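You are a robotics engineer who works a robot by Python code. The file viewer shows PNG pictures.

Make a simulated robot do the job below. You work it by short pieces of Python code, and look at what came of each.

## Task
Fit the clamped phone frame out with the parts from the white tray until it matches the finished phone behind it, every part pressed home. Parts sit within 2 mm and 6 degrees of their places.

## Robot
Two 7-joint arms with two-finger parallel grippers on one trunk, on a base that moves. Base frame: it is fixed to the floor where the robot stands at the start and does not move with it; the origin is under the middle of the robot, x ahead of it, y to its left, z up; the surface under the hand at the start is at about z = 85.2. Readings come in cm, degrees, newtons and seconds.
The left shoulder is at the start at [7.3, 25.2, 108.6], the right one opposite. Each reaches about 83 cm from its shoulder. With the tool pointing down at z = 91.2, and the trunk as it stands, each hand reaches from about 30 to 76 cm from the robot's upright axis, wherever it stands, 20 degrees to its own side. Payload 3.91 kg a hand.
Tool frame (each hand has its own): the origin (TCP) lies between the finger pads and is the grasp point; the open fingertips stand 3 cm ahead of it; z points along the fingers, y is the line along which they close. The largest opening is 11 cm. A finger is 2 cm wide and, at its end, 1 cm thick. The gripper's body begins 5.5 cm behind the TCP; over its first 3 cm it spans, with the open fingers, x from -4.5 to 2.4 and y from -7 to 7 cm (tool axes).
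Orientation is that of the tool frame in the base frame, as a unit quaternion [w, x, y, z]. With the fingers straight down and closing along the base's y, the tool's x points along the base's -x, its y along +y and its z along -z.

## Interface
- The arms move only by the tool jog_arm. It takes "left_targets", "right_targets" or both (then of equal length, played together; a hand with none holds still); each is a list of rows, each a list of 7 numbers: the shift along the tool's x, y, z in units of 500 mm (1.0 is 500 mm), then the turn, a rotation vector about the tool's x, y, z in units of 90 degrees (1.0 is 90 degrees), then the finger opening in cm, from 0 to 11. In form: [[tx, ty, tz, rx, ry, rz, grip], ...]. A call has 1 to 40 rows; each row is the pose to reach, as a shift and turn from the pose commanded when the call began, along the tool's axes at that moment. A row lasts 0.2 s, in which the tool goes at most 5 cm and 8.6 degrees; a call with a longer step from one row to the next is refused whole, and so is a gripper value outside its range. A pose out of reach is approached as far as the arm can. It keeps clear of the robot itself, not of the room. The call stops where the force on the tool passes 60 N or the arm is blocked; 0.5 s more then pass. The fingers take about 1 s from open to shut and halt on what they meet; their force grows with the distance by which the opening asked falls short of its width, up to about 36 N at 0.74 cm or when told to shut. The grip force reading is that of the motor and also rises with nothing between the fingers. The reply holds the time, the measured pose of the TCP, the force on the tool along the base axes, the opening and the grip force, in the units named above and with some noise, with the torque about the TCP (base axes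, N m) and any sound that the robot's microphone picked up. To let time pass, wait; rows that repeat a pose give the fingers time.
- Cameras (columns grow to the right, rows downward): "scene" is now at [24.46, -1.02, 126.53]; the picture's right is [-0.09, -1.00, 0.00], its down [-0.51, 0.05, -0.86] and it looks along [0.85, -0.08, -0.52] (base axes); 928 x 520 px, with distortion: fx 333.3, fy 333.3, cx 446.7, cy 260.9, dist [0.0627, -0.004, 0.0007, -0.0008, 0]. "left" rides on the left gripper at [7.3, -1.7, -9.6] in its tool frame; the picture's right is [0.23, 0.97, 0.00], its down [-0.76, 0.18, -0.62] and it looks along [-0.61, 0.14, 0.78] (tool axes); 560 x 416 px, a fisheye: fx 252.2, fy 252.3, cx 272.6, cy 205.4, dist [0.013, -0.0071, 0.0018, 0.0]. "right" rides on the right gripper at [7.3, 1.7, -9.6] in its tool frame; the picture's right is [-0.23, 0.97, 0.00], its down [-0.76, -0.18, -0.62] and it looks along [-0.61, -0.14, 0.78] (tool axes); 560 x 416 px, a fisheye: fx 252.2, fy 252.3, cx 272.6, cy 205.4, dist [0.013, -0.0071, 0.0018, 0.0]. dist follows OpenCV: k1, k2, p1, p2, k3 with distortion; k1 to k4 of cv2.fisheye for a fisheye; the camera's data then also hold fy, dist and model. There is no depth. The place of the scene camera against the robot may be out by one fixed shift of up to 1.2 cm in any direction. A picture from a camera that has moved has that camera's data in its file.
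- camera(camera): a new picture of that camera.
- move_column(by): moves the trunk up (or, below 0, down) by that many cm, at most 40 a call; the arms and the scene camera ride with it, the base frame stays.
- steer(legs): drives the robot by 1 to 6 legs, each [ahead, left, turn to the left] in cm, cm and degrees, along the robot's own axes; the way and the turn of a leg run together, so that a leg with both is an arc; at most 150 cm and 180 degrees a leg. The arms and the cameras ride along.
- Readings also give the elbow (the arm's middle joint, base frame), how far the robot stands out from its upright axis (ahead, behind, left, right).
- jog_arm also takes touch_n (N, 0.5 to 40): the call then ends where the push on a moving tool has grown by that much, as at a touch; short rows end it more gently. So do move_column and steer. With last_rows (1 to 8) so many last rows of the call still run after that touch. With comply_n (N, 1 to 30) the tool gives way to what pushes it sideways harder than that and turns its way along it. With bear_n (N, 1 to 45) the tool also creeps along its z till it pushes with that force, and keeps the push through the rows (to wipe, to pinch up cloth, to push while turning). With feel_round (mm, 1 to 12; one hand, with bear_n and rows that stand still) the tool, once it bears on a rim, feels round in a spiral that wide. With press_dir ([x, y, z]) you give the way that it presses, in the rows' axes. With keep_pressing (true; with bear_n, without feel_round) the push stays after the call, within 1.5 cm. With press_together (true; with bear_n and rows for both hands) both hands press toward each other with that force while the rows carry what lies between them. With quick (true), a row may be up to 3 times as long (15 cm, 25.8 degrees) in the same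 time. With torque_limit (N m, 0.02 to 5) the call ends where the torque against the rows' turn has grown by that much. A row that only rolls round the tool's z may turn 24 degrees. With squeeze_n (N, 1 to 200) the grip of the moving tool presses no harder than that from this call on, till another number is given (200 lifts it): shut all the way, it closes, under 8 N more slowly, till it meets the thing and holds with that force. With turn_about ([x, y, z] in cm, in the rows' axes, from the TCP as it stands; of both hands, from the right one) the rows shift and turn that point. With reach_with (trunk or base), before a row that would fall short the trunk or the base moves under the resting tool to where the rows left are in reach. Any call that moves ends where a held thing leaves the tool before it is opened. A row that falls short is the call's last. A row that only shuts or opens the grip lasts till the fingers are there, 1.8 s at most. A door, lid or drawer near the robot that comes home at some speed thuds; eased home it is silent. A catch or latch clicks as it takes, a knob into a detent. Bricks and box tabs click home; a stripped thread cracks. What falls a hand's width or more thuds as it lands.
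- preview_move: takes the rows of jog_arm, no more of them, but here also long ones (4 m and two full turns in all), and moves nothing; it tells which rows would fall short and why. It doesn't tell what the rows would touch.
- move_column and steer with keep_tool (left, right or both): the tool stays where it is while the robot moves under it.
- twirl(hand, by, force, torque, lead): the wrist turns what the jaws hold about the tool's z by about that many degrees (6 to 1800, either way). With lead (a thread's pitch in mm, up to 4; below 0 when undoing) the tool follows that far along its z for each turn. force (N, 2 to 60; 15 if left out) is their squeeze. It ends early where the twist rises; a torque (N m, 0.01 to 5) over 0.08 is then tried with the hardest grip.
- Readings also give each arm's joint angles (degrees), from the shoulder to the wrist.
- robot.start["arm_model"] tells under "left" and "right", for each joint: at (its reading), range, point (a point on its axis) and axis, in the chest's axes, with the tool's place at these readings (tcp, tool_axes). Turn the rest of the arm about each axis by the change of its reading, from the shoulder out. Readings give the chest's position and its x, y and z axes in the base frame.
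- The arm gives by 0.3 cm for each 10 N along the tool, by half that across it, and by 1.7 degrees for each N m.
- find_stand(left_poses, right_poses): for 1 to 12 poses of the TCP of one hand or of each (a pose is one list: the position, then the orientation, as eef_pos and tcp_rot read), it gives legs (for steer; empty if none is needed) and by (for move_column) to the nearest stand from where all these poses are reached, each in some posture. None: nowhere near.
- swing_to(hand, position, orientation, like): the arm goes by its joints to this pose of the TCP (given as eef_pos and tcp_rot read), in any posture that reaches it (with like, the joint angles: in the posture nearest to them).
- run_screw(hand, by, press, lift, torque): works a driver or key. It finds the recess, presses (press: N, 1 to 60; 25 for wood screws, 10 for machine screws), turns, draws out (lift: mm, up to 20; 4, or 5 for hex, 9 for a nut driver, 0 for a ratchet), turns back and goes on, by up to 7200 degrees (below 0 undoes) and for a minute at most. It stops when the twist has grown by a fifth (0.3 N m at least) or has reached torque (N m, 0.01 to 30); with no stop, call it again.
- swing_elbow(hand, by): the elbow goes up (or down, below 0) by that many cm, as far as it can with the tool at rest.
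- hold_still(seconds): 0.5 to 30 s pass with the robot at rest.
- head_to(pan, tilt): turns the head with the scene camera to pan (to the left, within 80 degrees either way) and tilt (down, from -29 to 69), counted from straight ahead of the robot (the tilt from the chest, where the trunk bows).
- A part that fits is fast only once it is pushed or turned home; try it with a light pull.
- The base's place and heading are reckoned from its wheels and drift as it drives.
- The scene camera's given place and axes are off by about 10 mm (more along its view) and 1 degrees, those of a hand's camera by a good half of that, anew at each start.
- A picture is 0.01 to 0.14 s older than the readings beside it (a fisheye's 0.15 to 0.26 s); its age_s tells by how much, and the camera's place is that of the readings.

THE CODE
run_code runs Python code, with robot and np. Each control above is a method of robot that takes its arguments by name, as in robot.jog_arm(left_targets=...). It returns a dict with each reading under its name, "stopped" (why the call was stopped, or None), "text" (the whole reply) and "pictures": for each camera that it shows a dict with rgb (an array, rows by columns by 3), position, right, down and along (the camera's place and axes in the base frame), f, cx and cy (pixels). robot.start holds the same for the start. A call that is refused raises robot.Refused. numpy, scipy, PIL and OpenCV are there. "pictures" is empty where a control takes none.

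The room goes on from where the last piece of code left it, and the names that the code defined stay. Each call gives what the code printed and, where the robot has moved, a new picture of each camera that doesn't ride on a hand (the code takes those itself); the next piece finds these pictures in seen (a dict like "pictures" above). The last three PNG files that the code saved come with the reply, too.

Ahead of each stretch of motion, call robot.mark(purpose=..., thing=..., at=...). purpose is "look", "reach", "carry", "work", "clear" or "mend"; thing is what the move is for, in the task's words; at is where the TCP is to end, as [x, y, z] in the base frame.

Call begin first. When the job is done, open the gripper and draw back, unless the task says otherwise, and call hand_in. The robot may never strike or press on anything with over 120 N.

Request:
begin()

```text
The code runs in /workdir/runs/start0.
t: 0.0
left_eef_pos: [34.12, 13.06, 115.72]
left_tcp_rot: [0.0, 0.0, 1.0, 0.0]
left_wrist_force: [0.5, -0.3, -0.2]
left_moment: [0.01, 0.01, 0.01]
left_width: 11.02
left_grip_force: 0.1
left_joint angles: [142.1, 32.1, -63.0, 115.6, 125.7, -113.8, 95.7]
left_elbow: [34.25, 40.53, 120.43]
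right_eef_pos: [40.12, -16.08, 118.63]
right_tcp_rot: [0.0, 0.0, 1.0, 0.0]
right_wrist_force: [0.5, 0.7, -0.5]
right_moment: [-0.03, -0.03, 0.0]
right_width: 11.01
right_grip_force: 0.0
right_joint angles: [149.4, 35.4, -73.0, 102.5, -56.9, 115.2, -101.6]
right_elbow: [32.22, -41.9, 123.51]
trunk travel left (down, up): [-35.0, 16.4]
robot x, y, heading: [-0.06, -0.01, 0.3]
stands out: [44.6, 30.6, 48.0, 49.4]
chest position: [5.57, -0.03, 109.55]
chest axes: [[0.8595, 0.0, -0.5112], [0.0, 1.0, 0.0], [0.5112, 0.0, 0.8595]]
head pan, tilt: [-5.1, 31.0]
at 0 s; pictures: scene
```

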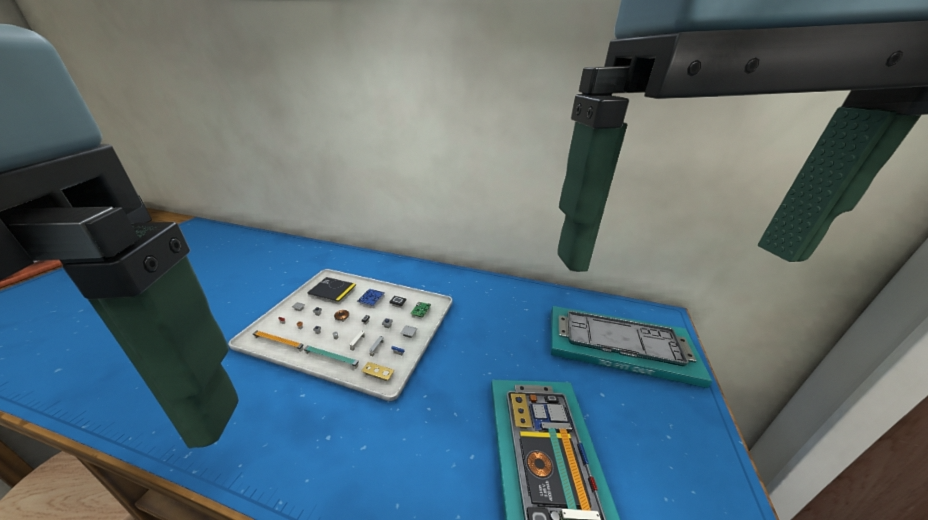

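```python
import cv2, json
from PIL import Image
print(robot.start.keys())
print(robot.start['text'] if 'text' in robot.start else '')
print(robot.start['arm_model'])
def save(p,name,scale=1):
    im=Image.fromarray(p['rgb'])
    if scale!=1: im=im.resize((int(im.width*scale),int(im.height*scale)),Image.LANCZOS)
    im.save(name)
P={}
for c in ['scene','left','right']:
    r=robot.camera(camera=c)
    p=r['pictures'][c]; P[c]=p
    print(c,{k:v for k,v in p.items() if k!='rgb'})
    save(p,c+'.png',2)
```

```text
dict_keys(['stopped', 'text', 't', 'left_eef_pos', 'left_tcp_rot', 'left_wrist_force', 'left_moment', 'left_width', 'left_grip_force', 'left_joint angles', 'left_elbow', 'right_eef_pos', 'right_tcp_rot', 'right_wrist_force', 'right_moment', 'right_width', 'right_grip_force', 'right_joint angles', 'right_elbow', 'trunk travel left (down, up)', 'robot x, y, heading', 'stands out', 'chest position', 'chest axes', 'head pan, tilt', 'pictures', 'arm_model'])
t: 0.0
left_eef_pos: [34.12, 13.06, 115.72]
left_tcp_rot: [0.0, 0.0, 1.0, 0.0]
left_wrist_force: [0.5, -0.3, -0.2]
left_moment: [0.01, 0.01, 0.01]
left_width: 11.02
left_grip_force: 0.1
left_joint angles: [142.1, 32.1, -63.0, 115.6, 125.7, -113.8, 95.7]
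left_elbow: [34.25, 40.53, 120.43]
right_eef_pos: [40.12, -16.08, 118.63]
right_tcp_rot: [0.0, 0.0, 1.0, 0.0]
right_wrist_force: [0.5, 0.7, -0.5]
right_moment: [-0.03, -0.03, 0.0]
right_width: 11.01
right_grip_force: 0.0
right_joint angles: [149.4, 35.4, -73.0, 102.5, -56.9, 115.2, -101.6]
right_elbow: [32.22, -41.9, 123.51]
trunk travel left (down, up): [-35.0, 16.4]
robot x, y, heading: [-0.06, -0.01, 0.3]
stands out: [44.6, 30.6, 48.0, 49.4]
chest position: [5.57, -0.03, 109.55]
chest axes: [[0.8595, 0.0, -0.5112], [0.0, 1.0, 0.0], [0.5112, 0.0, 0.8595]]
head pan, tilt: [-5.1, 31.0]
{'left': {'at': [142.05, 32.15, -62.99, 115.58, 125.75, -113.83, 95.67], 'range': [[-66.0, 170.0], [-23.0, 147.0], [-147.0, 147.0], [2.0, 144.0], [-164.0, 164.0], [-115.0, 115.0], [-172.0, 172.0]], 'point': [[2.0, 18.2, 0.0], [2.0, 25.2, 0.0], [7.2, 30.51, 6.67], [19.13, 40.64, 24.18], [17.65, 32.16, 29.79], [11.7, 13.15, 36.07], [14.51, 13.15, 31.35]], 'axis': [[0.0, -1.0, 0.0], [-0.7885, 0.0, 0.615], [-0.5207, -0.5321, -0.6677], [0.8511, -0.3845, -0.3573], [0.2849, 0.9101, -0.3009], [-0.8551, 0.0994, -0.5088], [-0.5113, 0.0002, 0.8594]], 'slides': [False, False, False, False, False, False, False], 'tcp': [21.42, 13.15, 19.75], 'tool_axes': [[-0.8594, 0.0006, -0.5113], [0.0006, 1.0, 0.0002], [0.5113, -0.0002, -0.8594]]}, 'right': {'at': [149.36, 35.38, -72.98, 102.51, -56.89, 115.16, -101.64], 'range': [[-66.0, 170.0], [-23.0, 147.0], [-147.0, 147.0], [2.0, 144.0], [-164.0, 164.0], [-115.0, 115.0], [-172.0, 172.0]], 'point': [[2.0, -18.2, 0.0], [2.0, -25.2, 0.0], [6.15, -30.98, 7.0], [15.92, -42.13, 25.22], [16.56, -34.61, 32.19], [15.3, -16.09, 41.78], [18.11, -16.09, 37.05]], 'axis': [[0.0, -1.0, 0.0], [0.8604, 0.0, -0.5096], [0.4155, -0.579, 0.7015], [-0.9091, -0.2387, 0.3415], [-0.0604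, 0.8865, 0.4588], [-0.8418, 0.2017, -0.5006], [0.5111, 0.0, -0.8595]], 'slides': [False, False, False, False, False, False, False], 'tcp': [25.01, -16.09, 25.45], 'tool_axes': [[-0.8595, -0.0001, -0.5111], [-0.0001, 1.0, 0.0], [0.5111, 0.0, -0.8595]]}}
scene {'position': array([ 24.46,  -1.02, 126.53]), 'right': array([-0.0895, -0.996 ,  0.    ]), 'down': array([-0.5131,  0.0461, -0.8571]), 'along': array([ 0.8537, -0.0767, -0.5152]), 'f': 333.3, 'cx': 446.7, 'cy': 260.9, 'fy': 333.3, 'dist': array([ 0.0627, -0.004 ,  0.0007, -0.0008,  0.    ]), 'model': 'radial', 'age_s': 0.032}
left {'position': array([ 26.84,  11.59, 125.15]), 'right': array([-2.267e-01,  9.740e-01, -1.000e-04]), 'down': array([0.7621, 0.1775, 0.6226]), 'along': array([ 0.6065,  0.1411, -0.7825]), 'f': 252.2, 'cx': 272.6, 'cy': 205.4, 'fy': 252.3, 'dist': array([ 0.013 , -0.0071,  0.0018,  0.    ]), 'model': 'fisheye', 'age_s': 0.205}
right {'position': array([ 32.87, -14.48, 128.37]), 'right': array([2.282e-01, 9.737e-01, 6.000e-04]), 'down': array([ 0.7614, -0.1789,  0.6231]), 'along': array([ 0.6068, -0.1416, -0.7822]), 'f': 252.2, 'cx': 272.6, 'cy': 205.4, 'fy': 252.3, 'dist': array([ 0.013 , -0.0071,  0.0018,  0.    ]), 'model': 'fisheye', 'age_s': 0.227}
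at 0 s; pictures: scene.png, left.png, right.png
```

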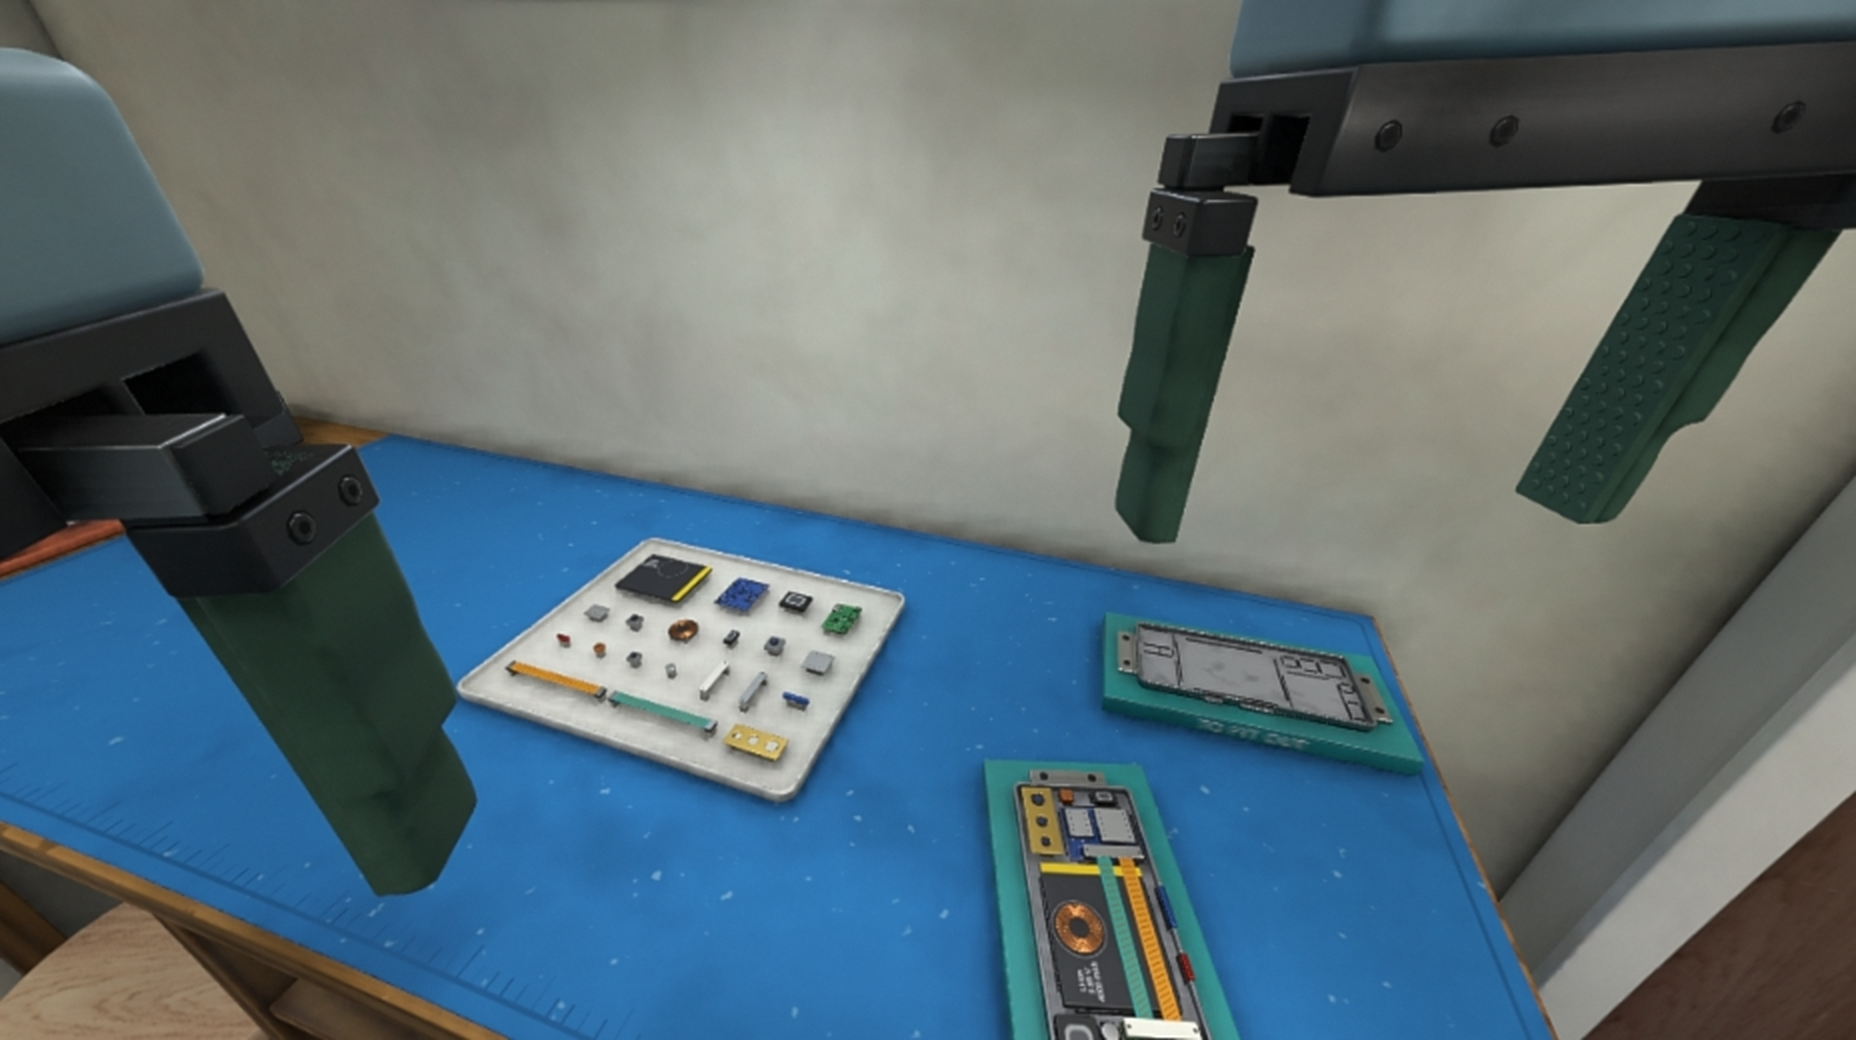

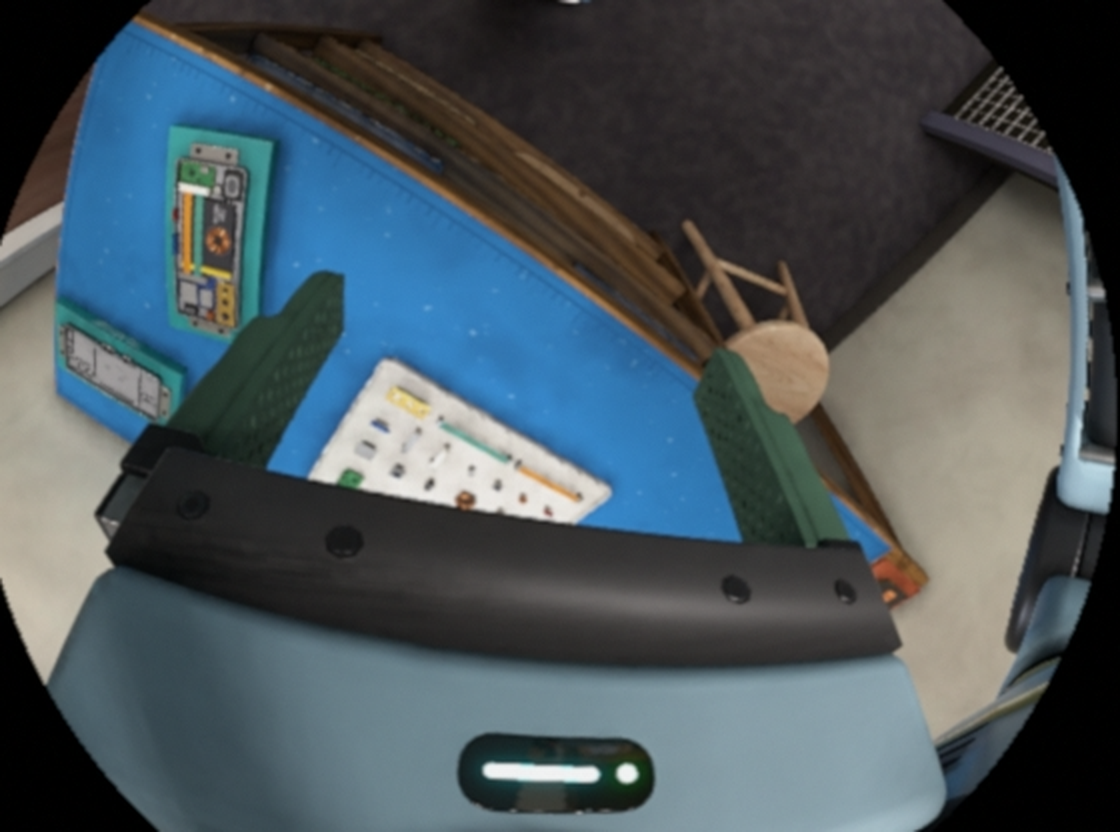

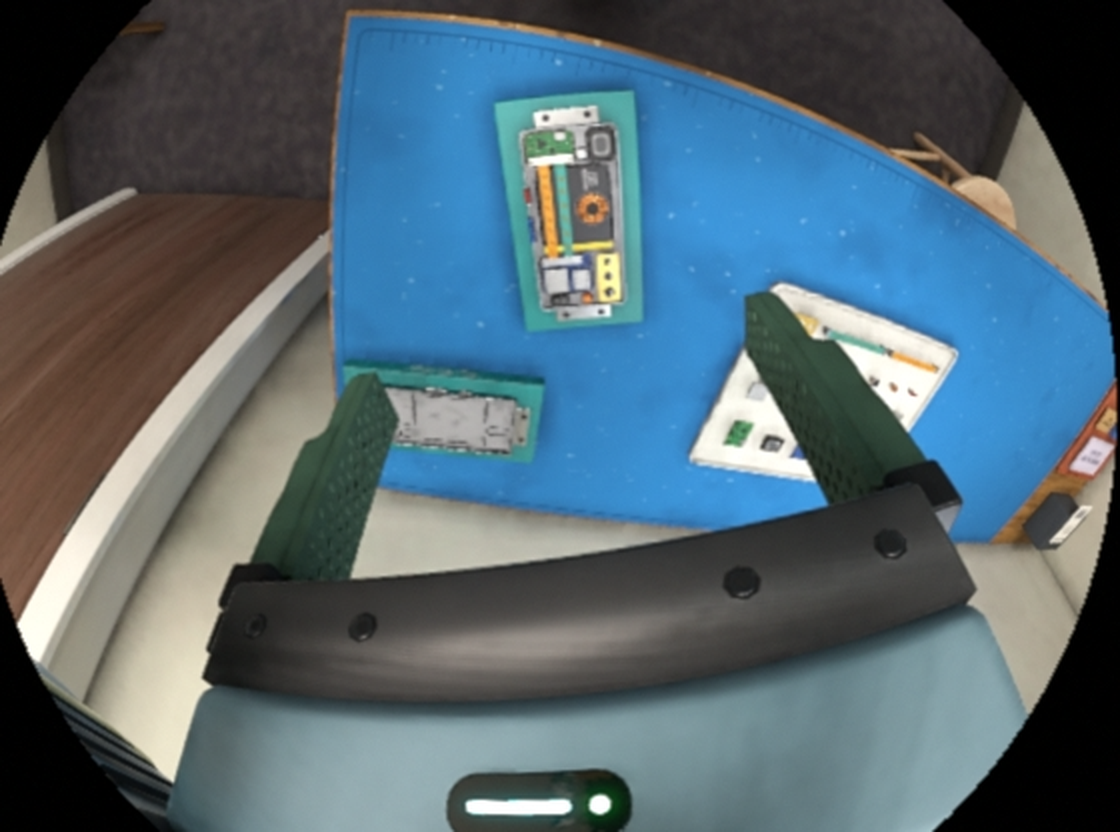

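```python
from scipy.spatial.transform import Rotation as Rot
def camR(p): return np.stack([p['right'],p['down'],p['along']],1).astype(float)  # cam->world
def project(p,X):
    X=np.asarray(X,float); sh=X.shape[:-1]
    Xc=(X.reshape(-1,3)-p['position'])@camR(p)
    d=p['dist']
    if p['model']=='fisheye':
        r=np.hypot(Xc[:,0],Xc[:,1]); th=np.arctan2(r,Xc[:,2])
        td=th*(1+d[0]*th**2+d[1]*th**4+d[2]*th**6+d[3]*th**8)
        s=td/np.maximum(r,1e-9)
        u=Xc[:,0]*s; v=Xc[:,1]*s
    else:
        z=np.maximum(Xc[:,2],1e-3)
        x=Xc[:,0]/z; y=Xc[:,1]/z; r2=np.minimum(x*x+y*y,5.0)
        k=1+d[0]*r2+d[1]*r2**2+d[4]*r2**3
        u=x*k+2*d[2]*x*y+d[3]*(r2+2*x*x); v=y*k+d[2]*(r2+2*y*y)+2*d[3]*x*y
    return np.stack([u*p['f']+p['cx'],v*p['fy']+p['cy']],-1).reshape(sh+(2,))
def ray(p,uv):
    uv=np.asarray(uv,float).reshape(-1,2)
    K=np.array([[p['f'],0,p['cx']],[0,p['fy'],p['cy']],[0,0,1]])
    d=np.array(p['dist'],float)
    if p['model']=='fisheye':
        x=(uv[:,0]-p['cx'])/p['f']; y=(uv[:,1]-p['cy'])/p['fy']; td=np.hypot(x,y); th=td.copy()
        for _ in range(20):
            th=td/(1+d[0]*th**2+d[1]*th**4+d[2]*th**6+d[3]*th**8)
        s=np.sin(th)/np.maximum(td,1e-9)
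        D=np.stack([x*s,y*s,np.cos(th)],1)
    else:
        n=cv2.undistortPointsIter(uv.reshape(-1,1,2),K,d,None,None,(cv2.TERM_CRITERIA_COUNT,50,1e-9)).reshape(-1,2)
        D=np.c_[n,np.ones(len(n))]; D/=np.linalg.norm(D,axis=1)[:,None]
    return D@camR(p).T
def onplane(p,uv,z):
    D=ray(p,uv); t=(z-p['position'][2])/D[:,2]
    return p['position']+D*t[:,None]
def ortho(p,c,w,h,z,res=40,ang=0,interp=cv2.INTER_CUBIC):
    # picture: up = +x (rotated by ang), right = -y ; res px/cm ; centre c
    W=int(w*res);H=int(h*res)
    a=np.radians(ang); ex=np.array([np.cos(a),np.sin(a)]); ey=np.array([-np.sin(a),np.cos(a)])
    jj,ii=np.meshgrid(np.arange(W),np.arange(H))
    dx=-(ii-H/2)/res; dy=-(jj-W/2)/res
    X=np.stack([c[0]+dx*ex[0]+dy*ey[0],c[1]+dx*ex[1]+dy*ey[1],np.full(dx.shape,float(z))],-1)
    uv=project(p,X).astype(np.float32)
    return cv2.remap(p['rgb'],uv[...,0],uv[...,1],interp)
def grid(im,c,res,step=1,lab=1):
    im=im.copy(); H,W=im.shape[:2]
    ov=im.copy()
    x0=c[0]-H/2/res; x1=c[0]+H/2/res; y0=c[1]-W/2/res; y1=c[1]+W/2/res
    for x in np.arange(np.ceil(x0/step)*step,x1,step):
        i=int(round(H/2-(x-c[0])*res)); cv2.line(ov,(0,i),(W,i),(255,0,255),1)
        cv2.putText(im,'%g'%round(x,2),(2,i-2),0,0.45,(255,255,0),1);cv2.putText(ov,'%g'%round(x,2),(2,i-2),0,0.45,(255,255,0),1)
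    for y in np.arange(np.ceil(y0/step)*step,y1,step):
        j=int(round(W/2-(y-c[1])*res)); cv2.line(ov,(j,0),(j,H),(255,0,255),1)
        cv2.putText(im,'%g'%round(y,2),(j+2,12),0,0.45,(255,255,0),1);cv2.putText(ov,'%g'%round(y,2),(j+2,12),0,0.45,(255,255,0),1)
    return cv2.addWeighted(im,0.75,ov,0.25,0)
def sv(a,name): Image.fromarray(a).save(name)
for c in ['scene','right','left']:
    sv(grid(ortho(P[c],(55,-10),110,80,85.2,14),(55,-10),14,5),'o_'+c+'.png')
```

```text
at 0 s; pictures: o_scene.png, o_right.png, o_left.png
```

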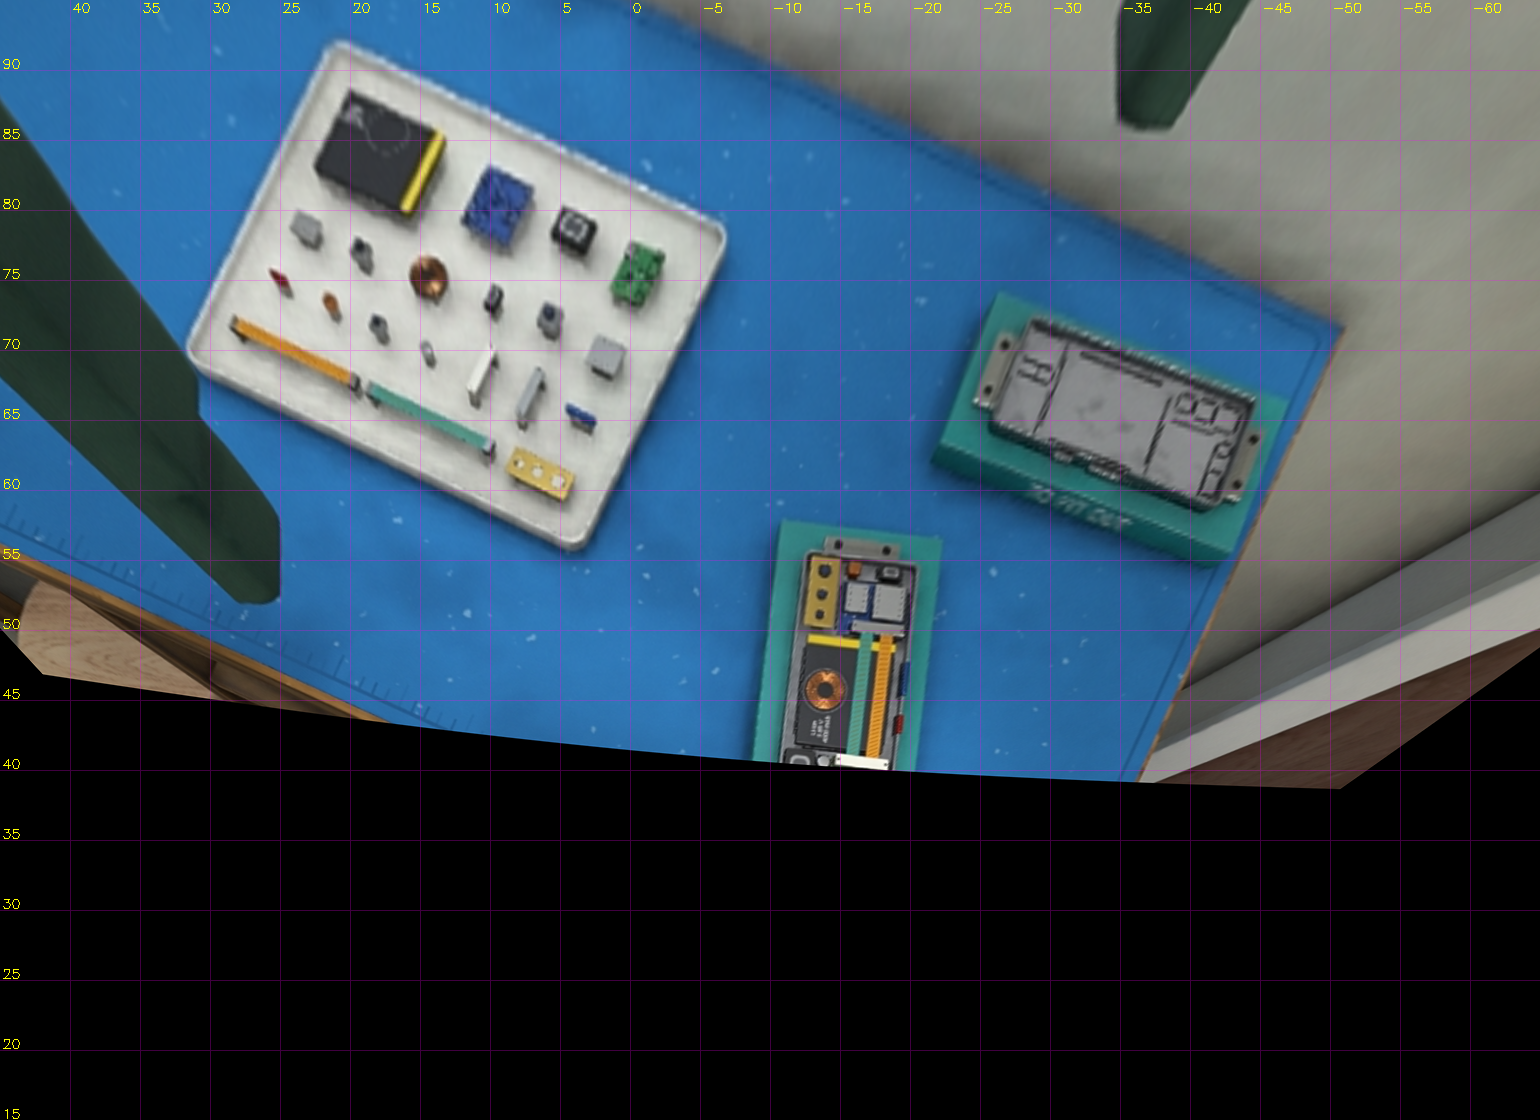

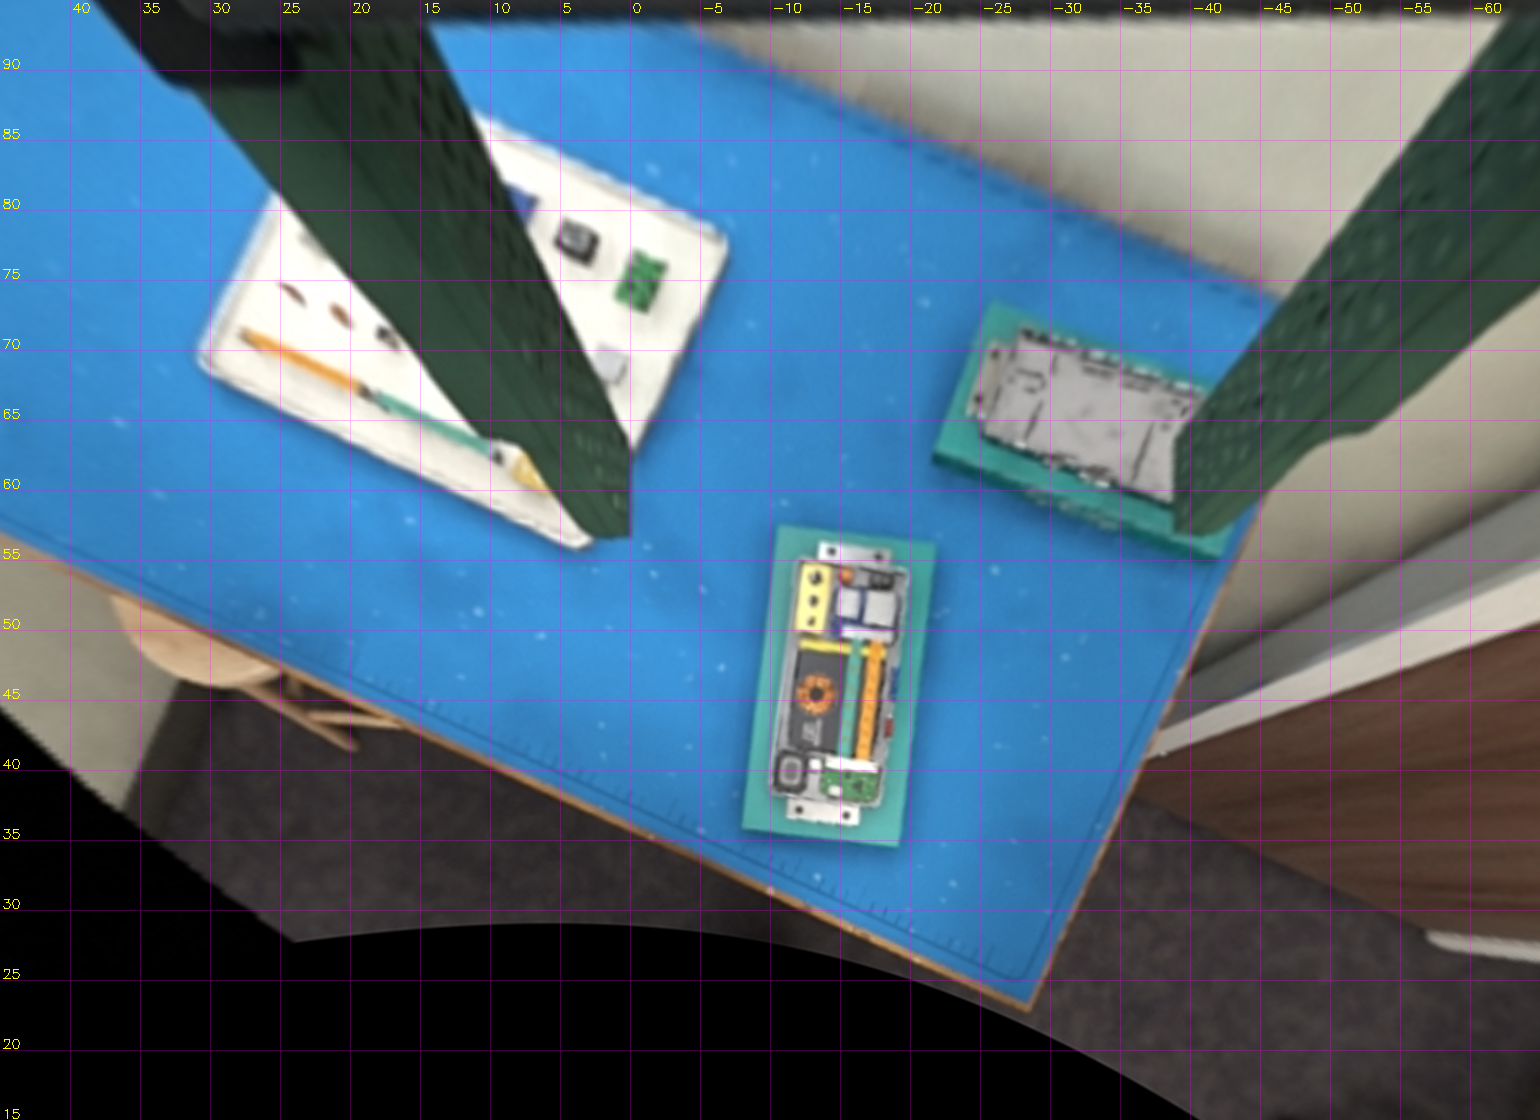

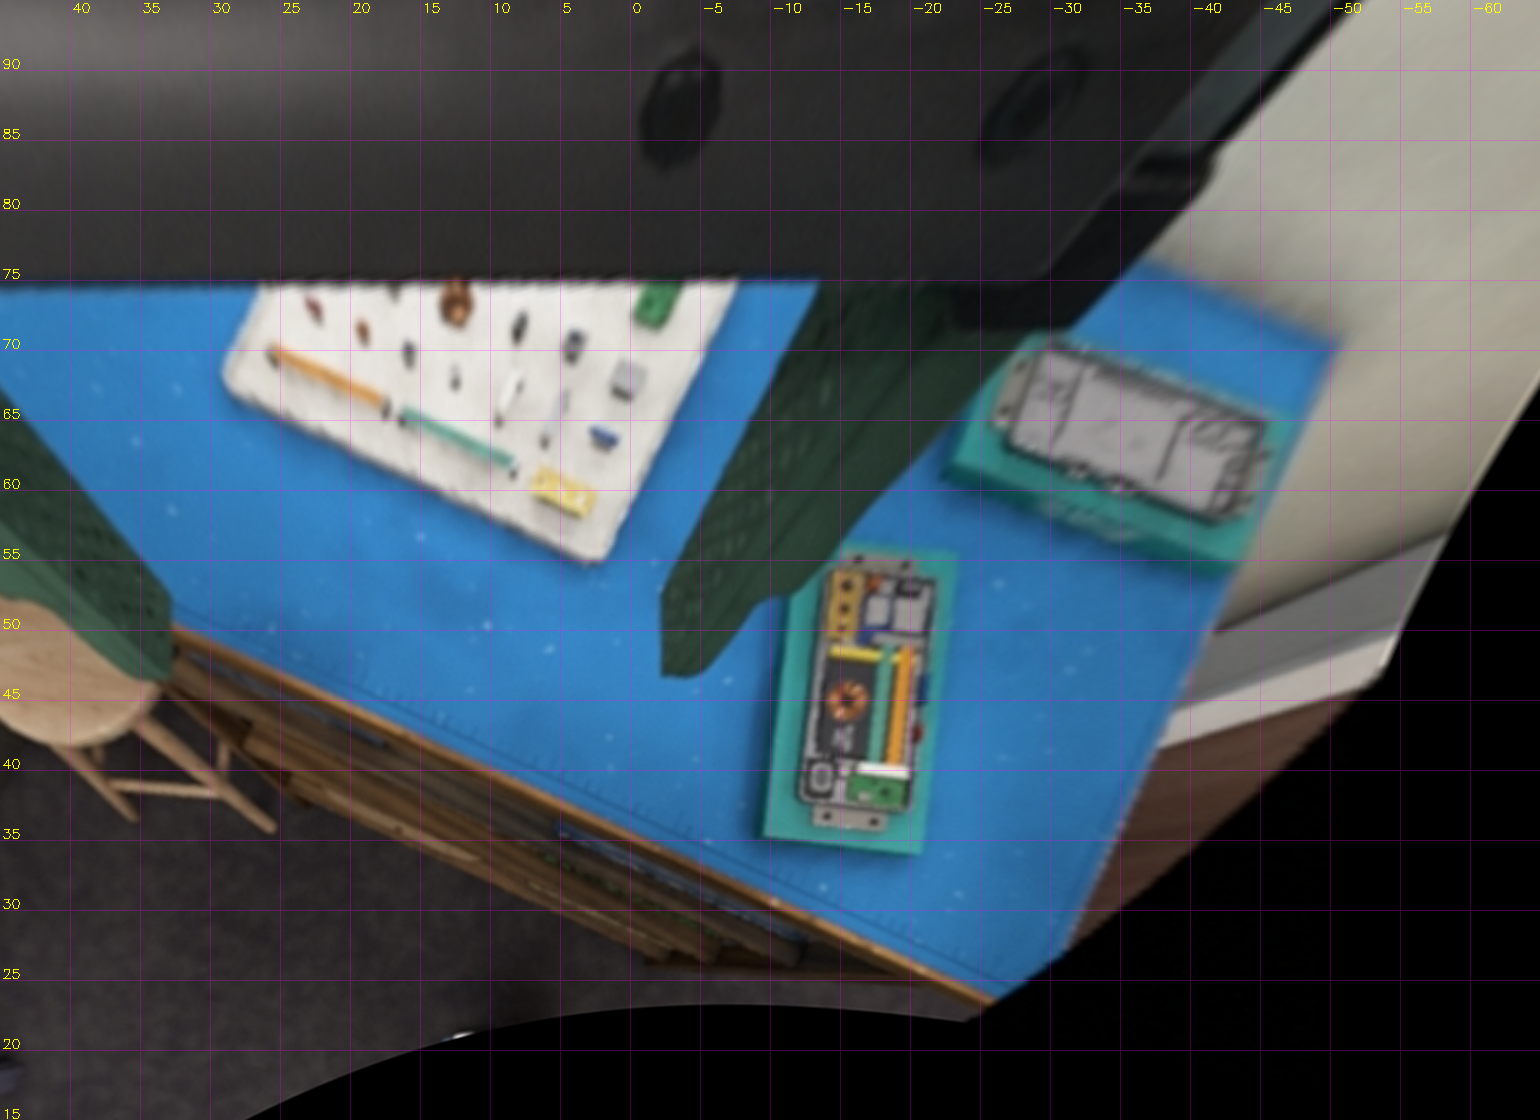

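```python
def Rdown(yaw):
    return Rot.from_euler('z',yaw,degrees=True)*Rot.from_quat([0,1,0,0])
def q_wxyz(R):
    q=R.as_quat(); return [float(q[3]),float(q[0]),float(q[1]),float(q[2])]
def R_wxyz(q): return Rot.from_quat([q[1],q[2],q[3],q[0]])
def pose(x,y,z,yaw): return [float(x),float(y),float(z)]+q_wxyz(Rdown(yaw))
tray=[(83,18),(75,-0.5),(61,6),(74,24.5),(69,24)]
fr=[(66,-27),(60,-40),(64,-41),(62,-26)]
for hand in ['left','right']:
  for yaws in [(-25,),(-25,65),(-25,-115)]:
    ps=[]
    for yw in yaws:
        ps+= [pose(x,y,89,yw) for x,y in [tray[0],tray[3],tray[2]]]+[pose(x,y,91,yw) for x,y in fr[:3]]
    try:
        r=robot.find_stand(**{hand+'_poses':ps})
        print(hand,yaws,r['text'])
    except Exception as e: print(hand,yaws,'ERR',e)
```

```text
left (-25,) legs: [[7.5, 0.0, 0.0], [0.0, 0.0, -60.0]]
by: 0.0
left (-25, 65) legs: [[7.5, 7.5, 0.0], [0.0, 0.0, -90.0]]
by: 0.0
left (-25, -115) legs: [[7.5, 7.5, 0.0], [0.0, 0.0, -90.0]]
by: 0.0
right (-25,) legs: [[22.5, 22.5, 0.0], [0.0, 0.0, 15.0]]
by: 0.0
right (-25, 65) legs: [[22.5, 22.5, 0.0], [0.0, 0.0, 15.0]]
by: 0.0
right (-25, -115) legs: [[22.5, 22.5, 0.0], [0.0, 0.0, 15.0]]
by: 0.0
at 0 s; pictures: scene
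```

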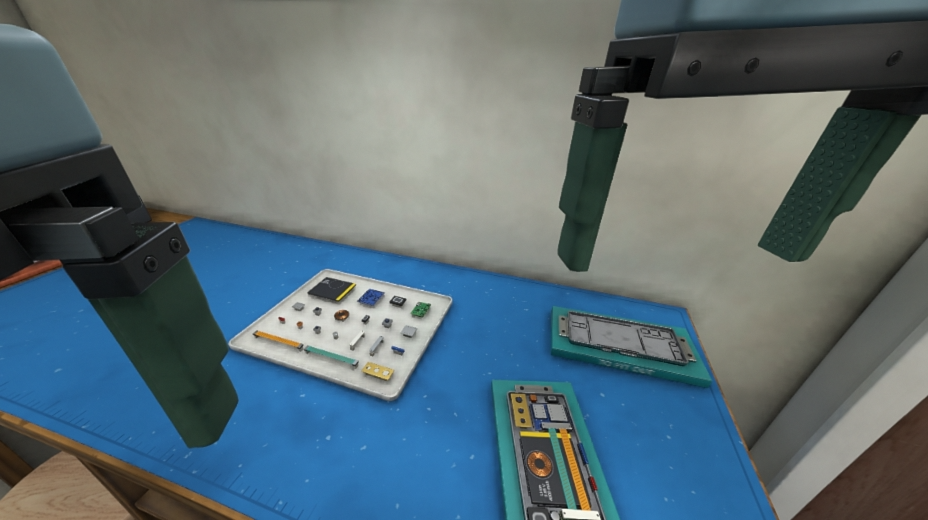

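```python
robot.mark(purpose="look",thing="finished phone and table front",at=[40.1,-16.1,118.6])
r=robot.head_to(pan=-20,tilt=60)
print(r['text'])
p=robot.camera(camera='scene')['pictures']['scene']; P['s1']=p
save(p,'s1.png',2)
sv(ortho(p,(45.5,-14.5),14,24,86.5,45,ang=-5),'o1.png')
```

```text
t: 1.1
left_eef_pos: [34.12, 13.06, 115.72]
left_tcp_rot: [0.0, 0.0, 1.0, 0.0]
left_wrist_force: [0.4, 0.0, 0.3]
left_moment: [0.0, 0.03, 0.0]
left_width: 11.02
left_grip_force: 0.1
left_joint angles: [142.0, 32.1, -63.0, 115.6, 125.7, -113.8, 95.7]
left_elbow: [34.25, 40.53, 120.43]
right_eef_pos: [40.12, -16.08, 118.63]
right_tcp_rot: [0.0, 0.0, 1.0, 0.0]
right_wrist_force: [0.1, -0.7, 0.2]
right_moment: [0.01, 0.0, 0.0]
right_width: 11.01
right_grip_force: 0.0
right_joint angles: [149.4, 35.4, -73.0, 102.5, -56.9, 115.2, -101.6]
right_elbow: [32.22, -41.9, 123.51]
trunk travel left (down, up): [-35.0, 16.4]
robot x, y, heading: [-0.06, -0.01, 0.3]
stands out: [44.6, 30.6, 48.0, 49.4]
chest position: [5.57, -0.03, 109.55]
chest axes: [[0.8595, 0.0, -0.5112], [0.0, 1.0, 0.0], [0.5112, 0.0, 0.8595]]
head pan, tilt: [-7.8, 36.0]
cut short: leg 1
at 1 s; pictures: scene, s1.png, o1.png
```

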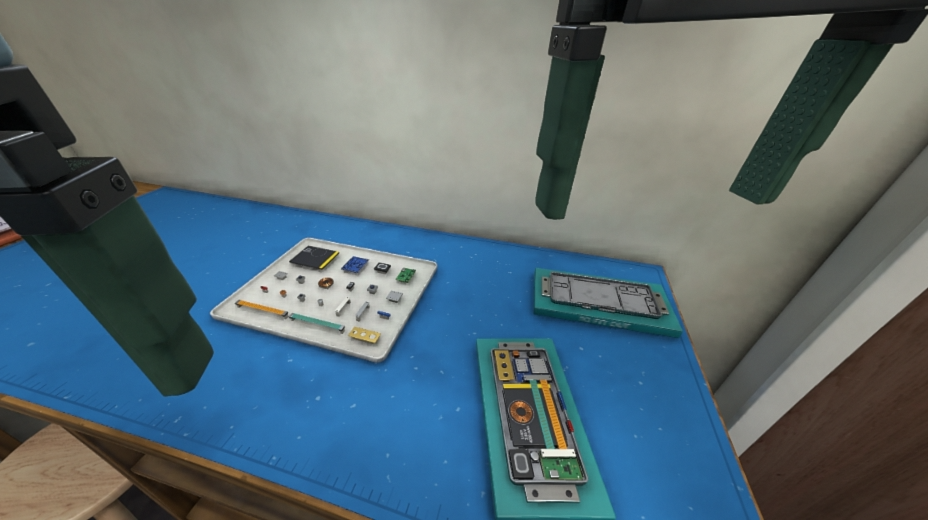

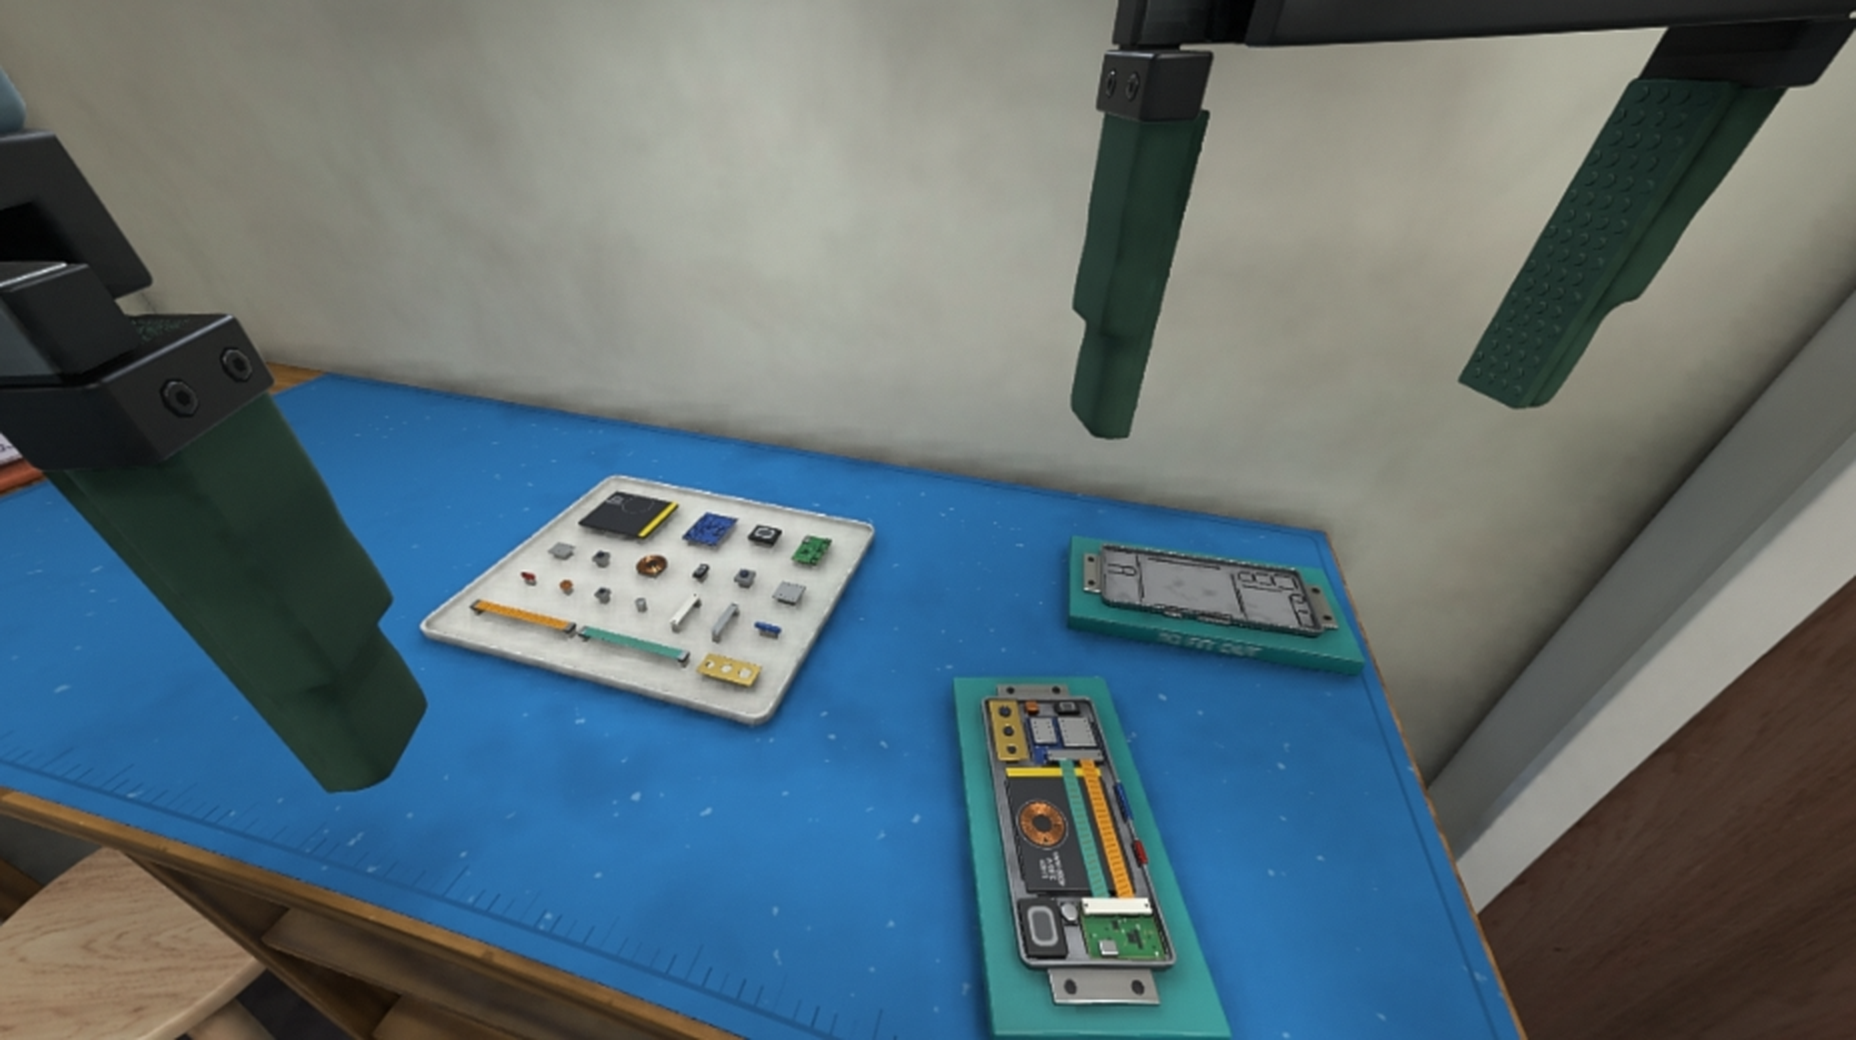

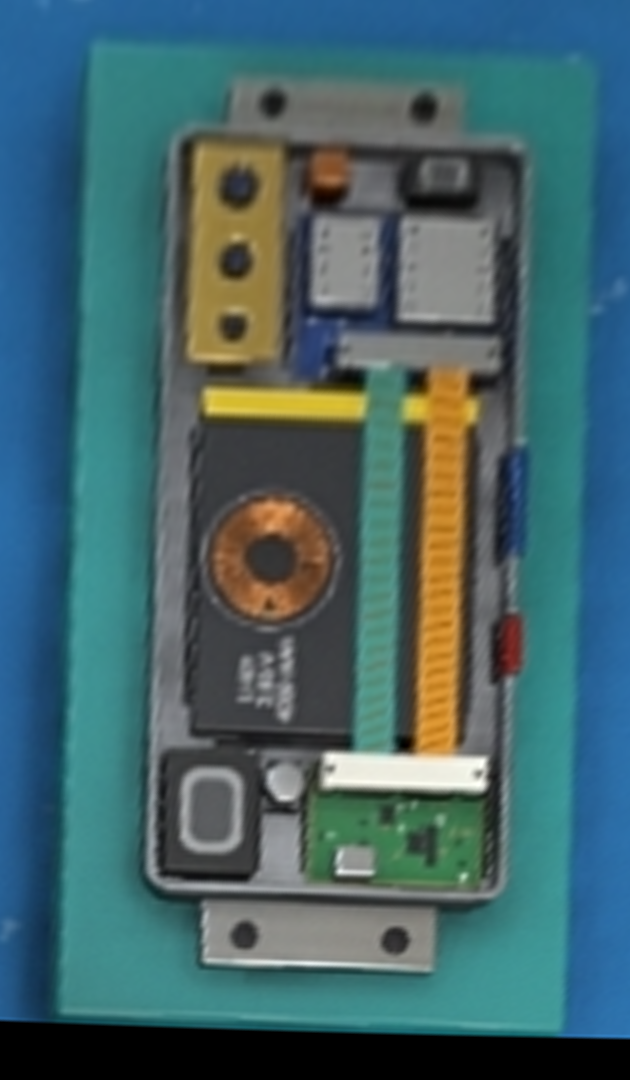

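```python
sv(grid(ortho(P['left'],(40,0),200,140,0,7),(40,0),7,10),'f_left.png')
sv(grid(ortho(P['right'],(40,0),200,140,0,7),(40,0),7,10),'f_right.png')
save(P['left'],'left3.png',3)
```

```text
at 1 s; pictures: f_left.png, f_right.png, left3.png
```

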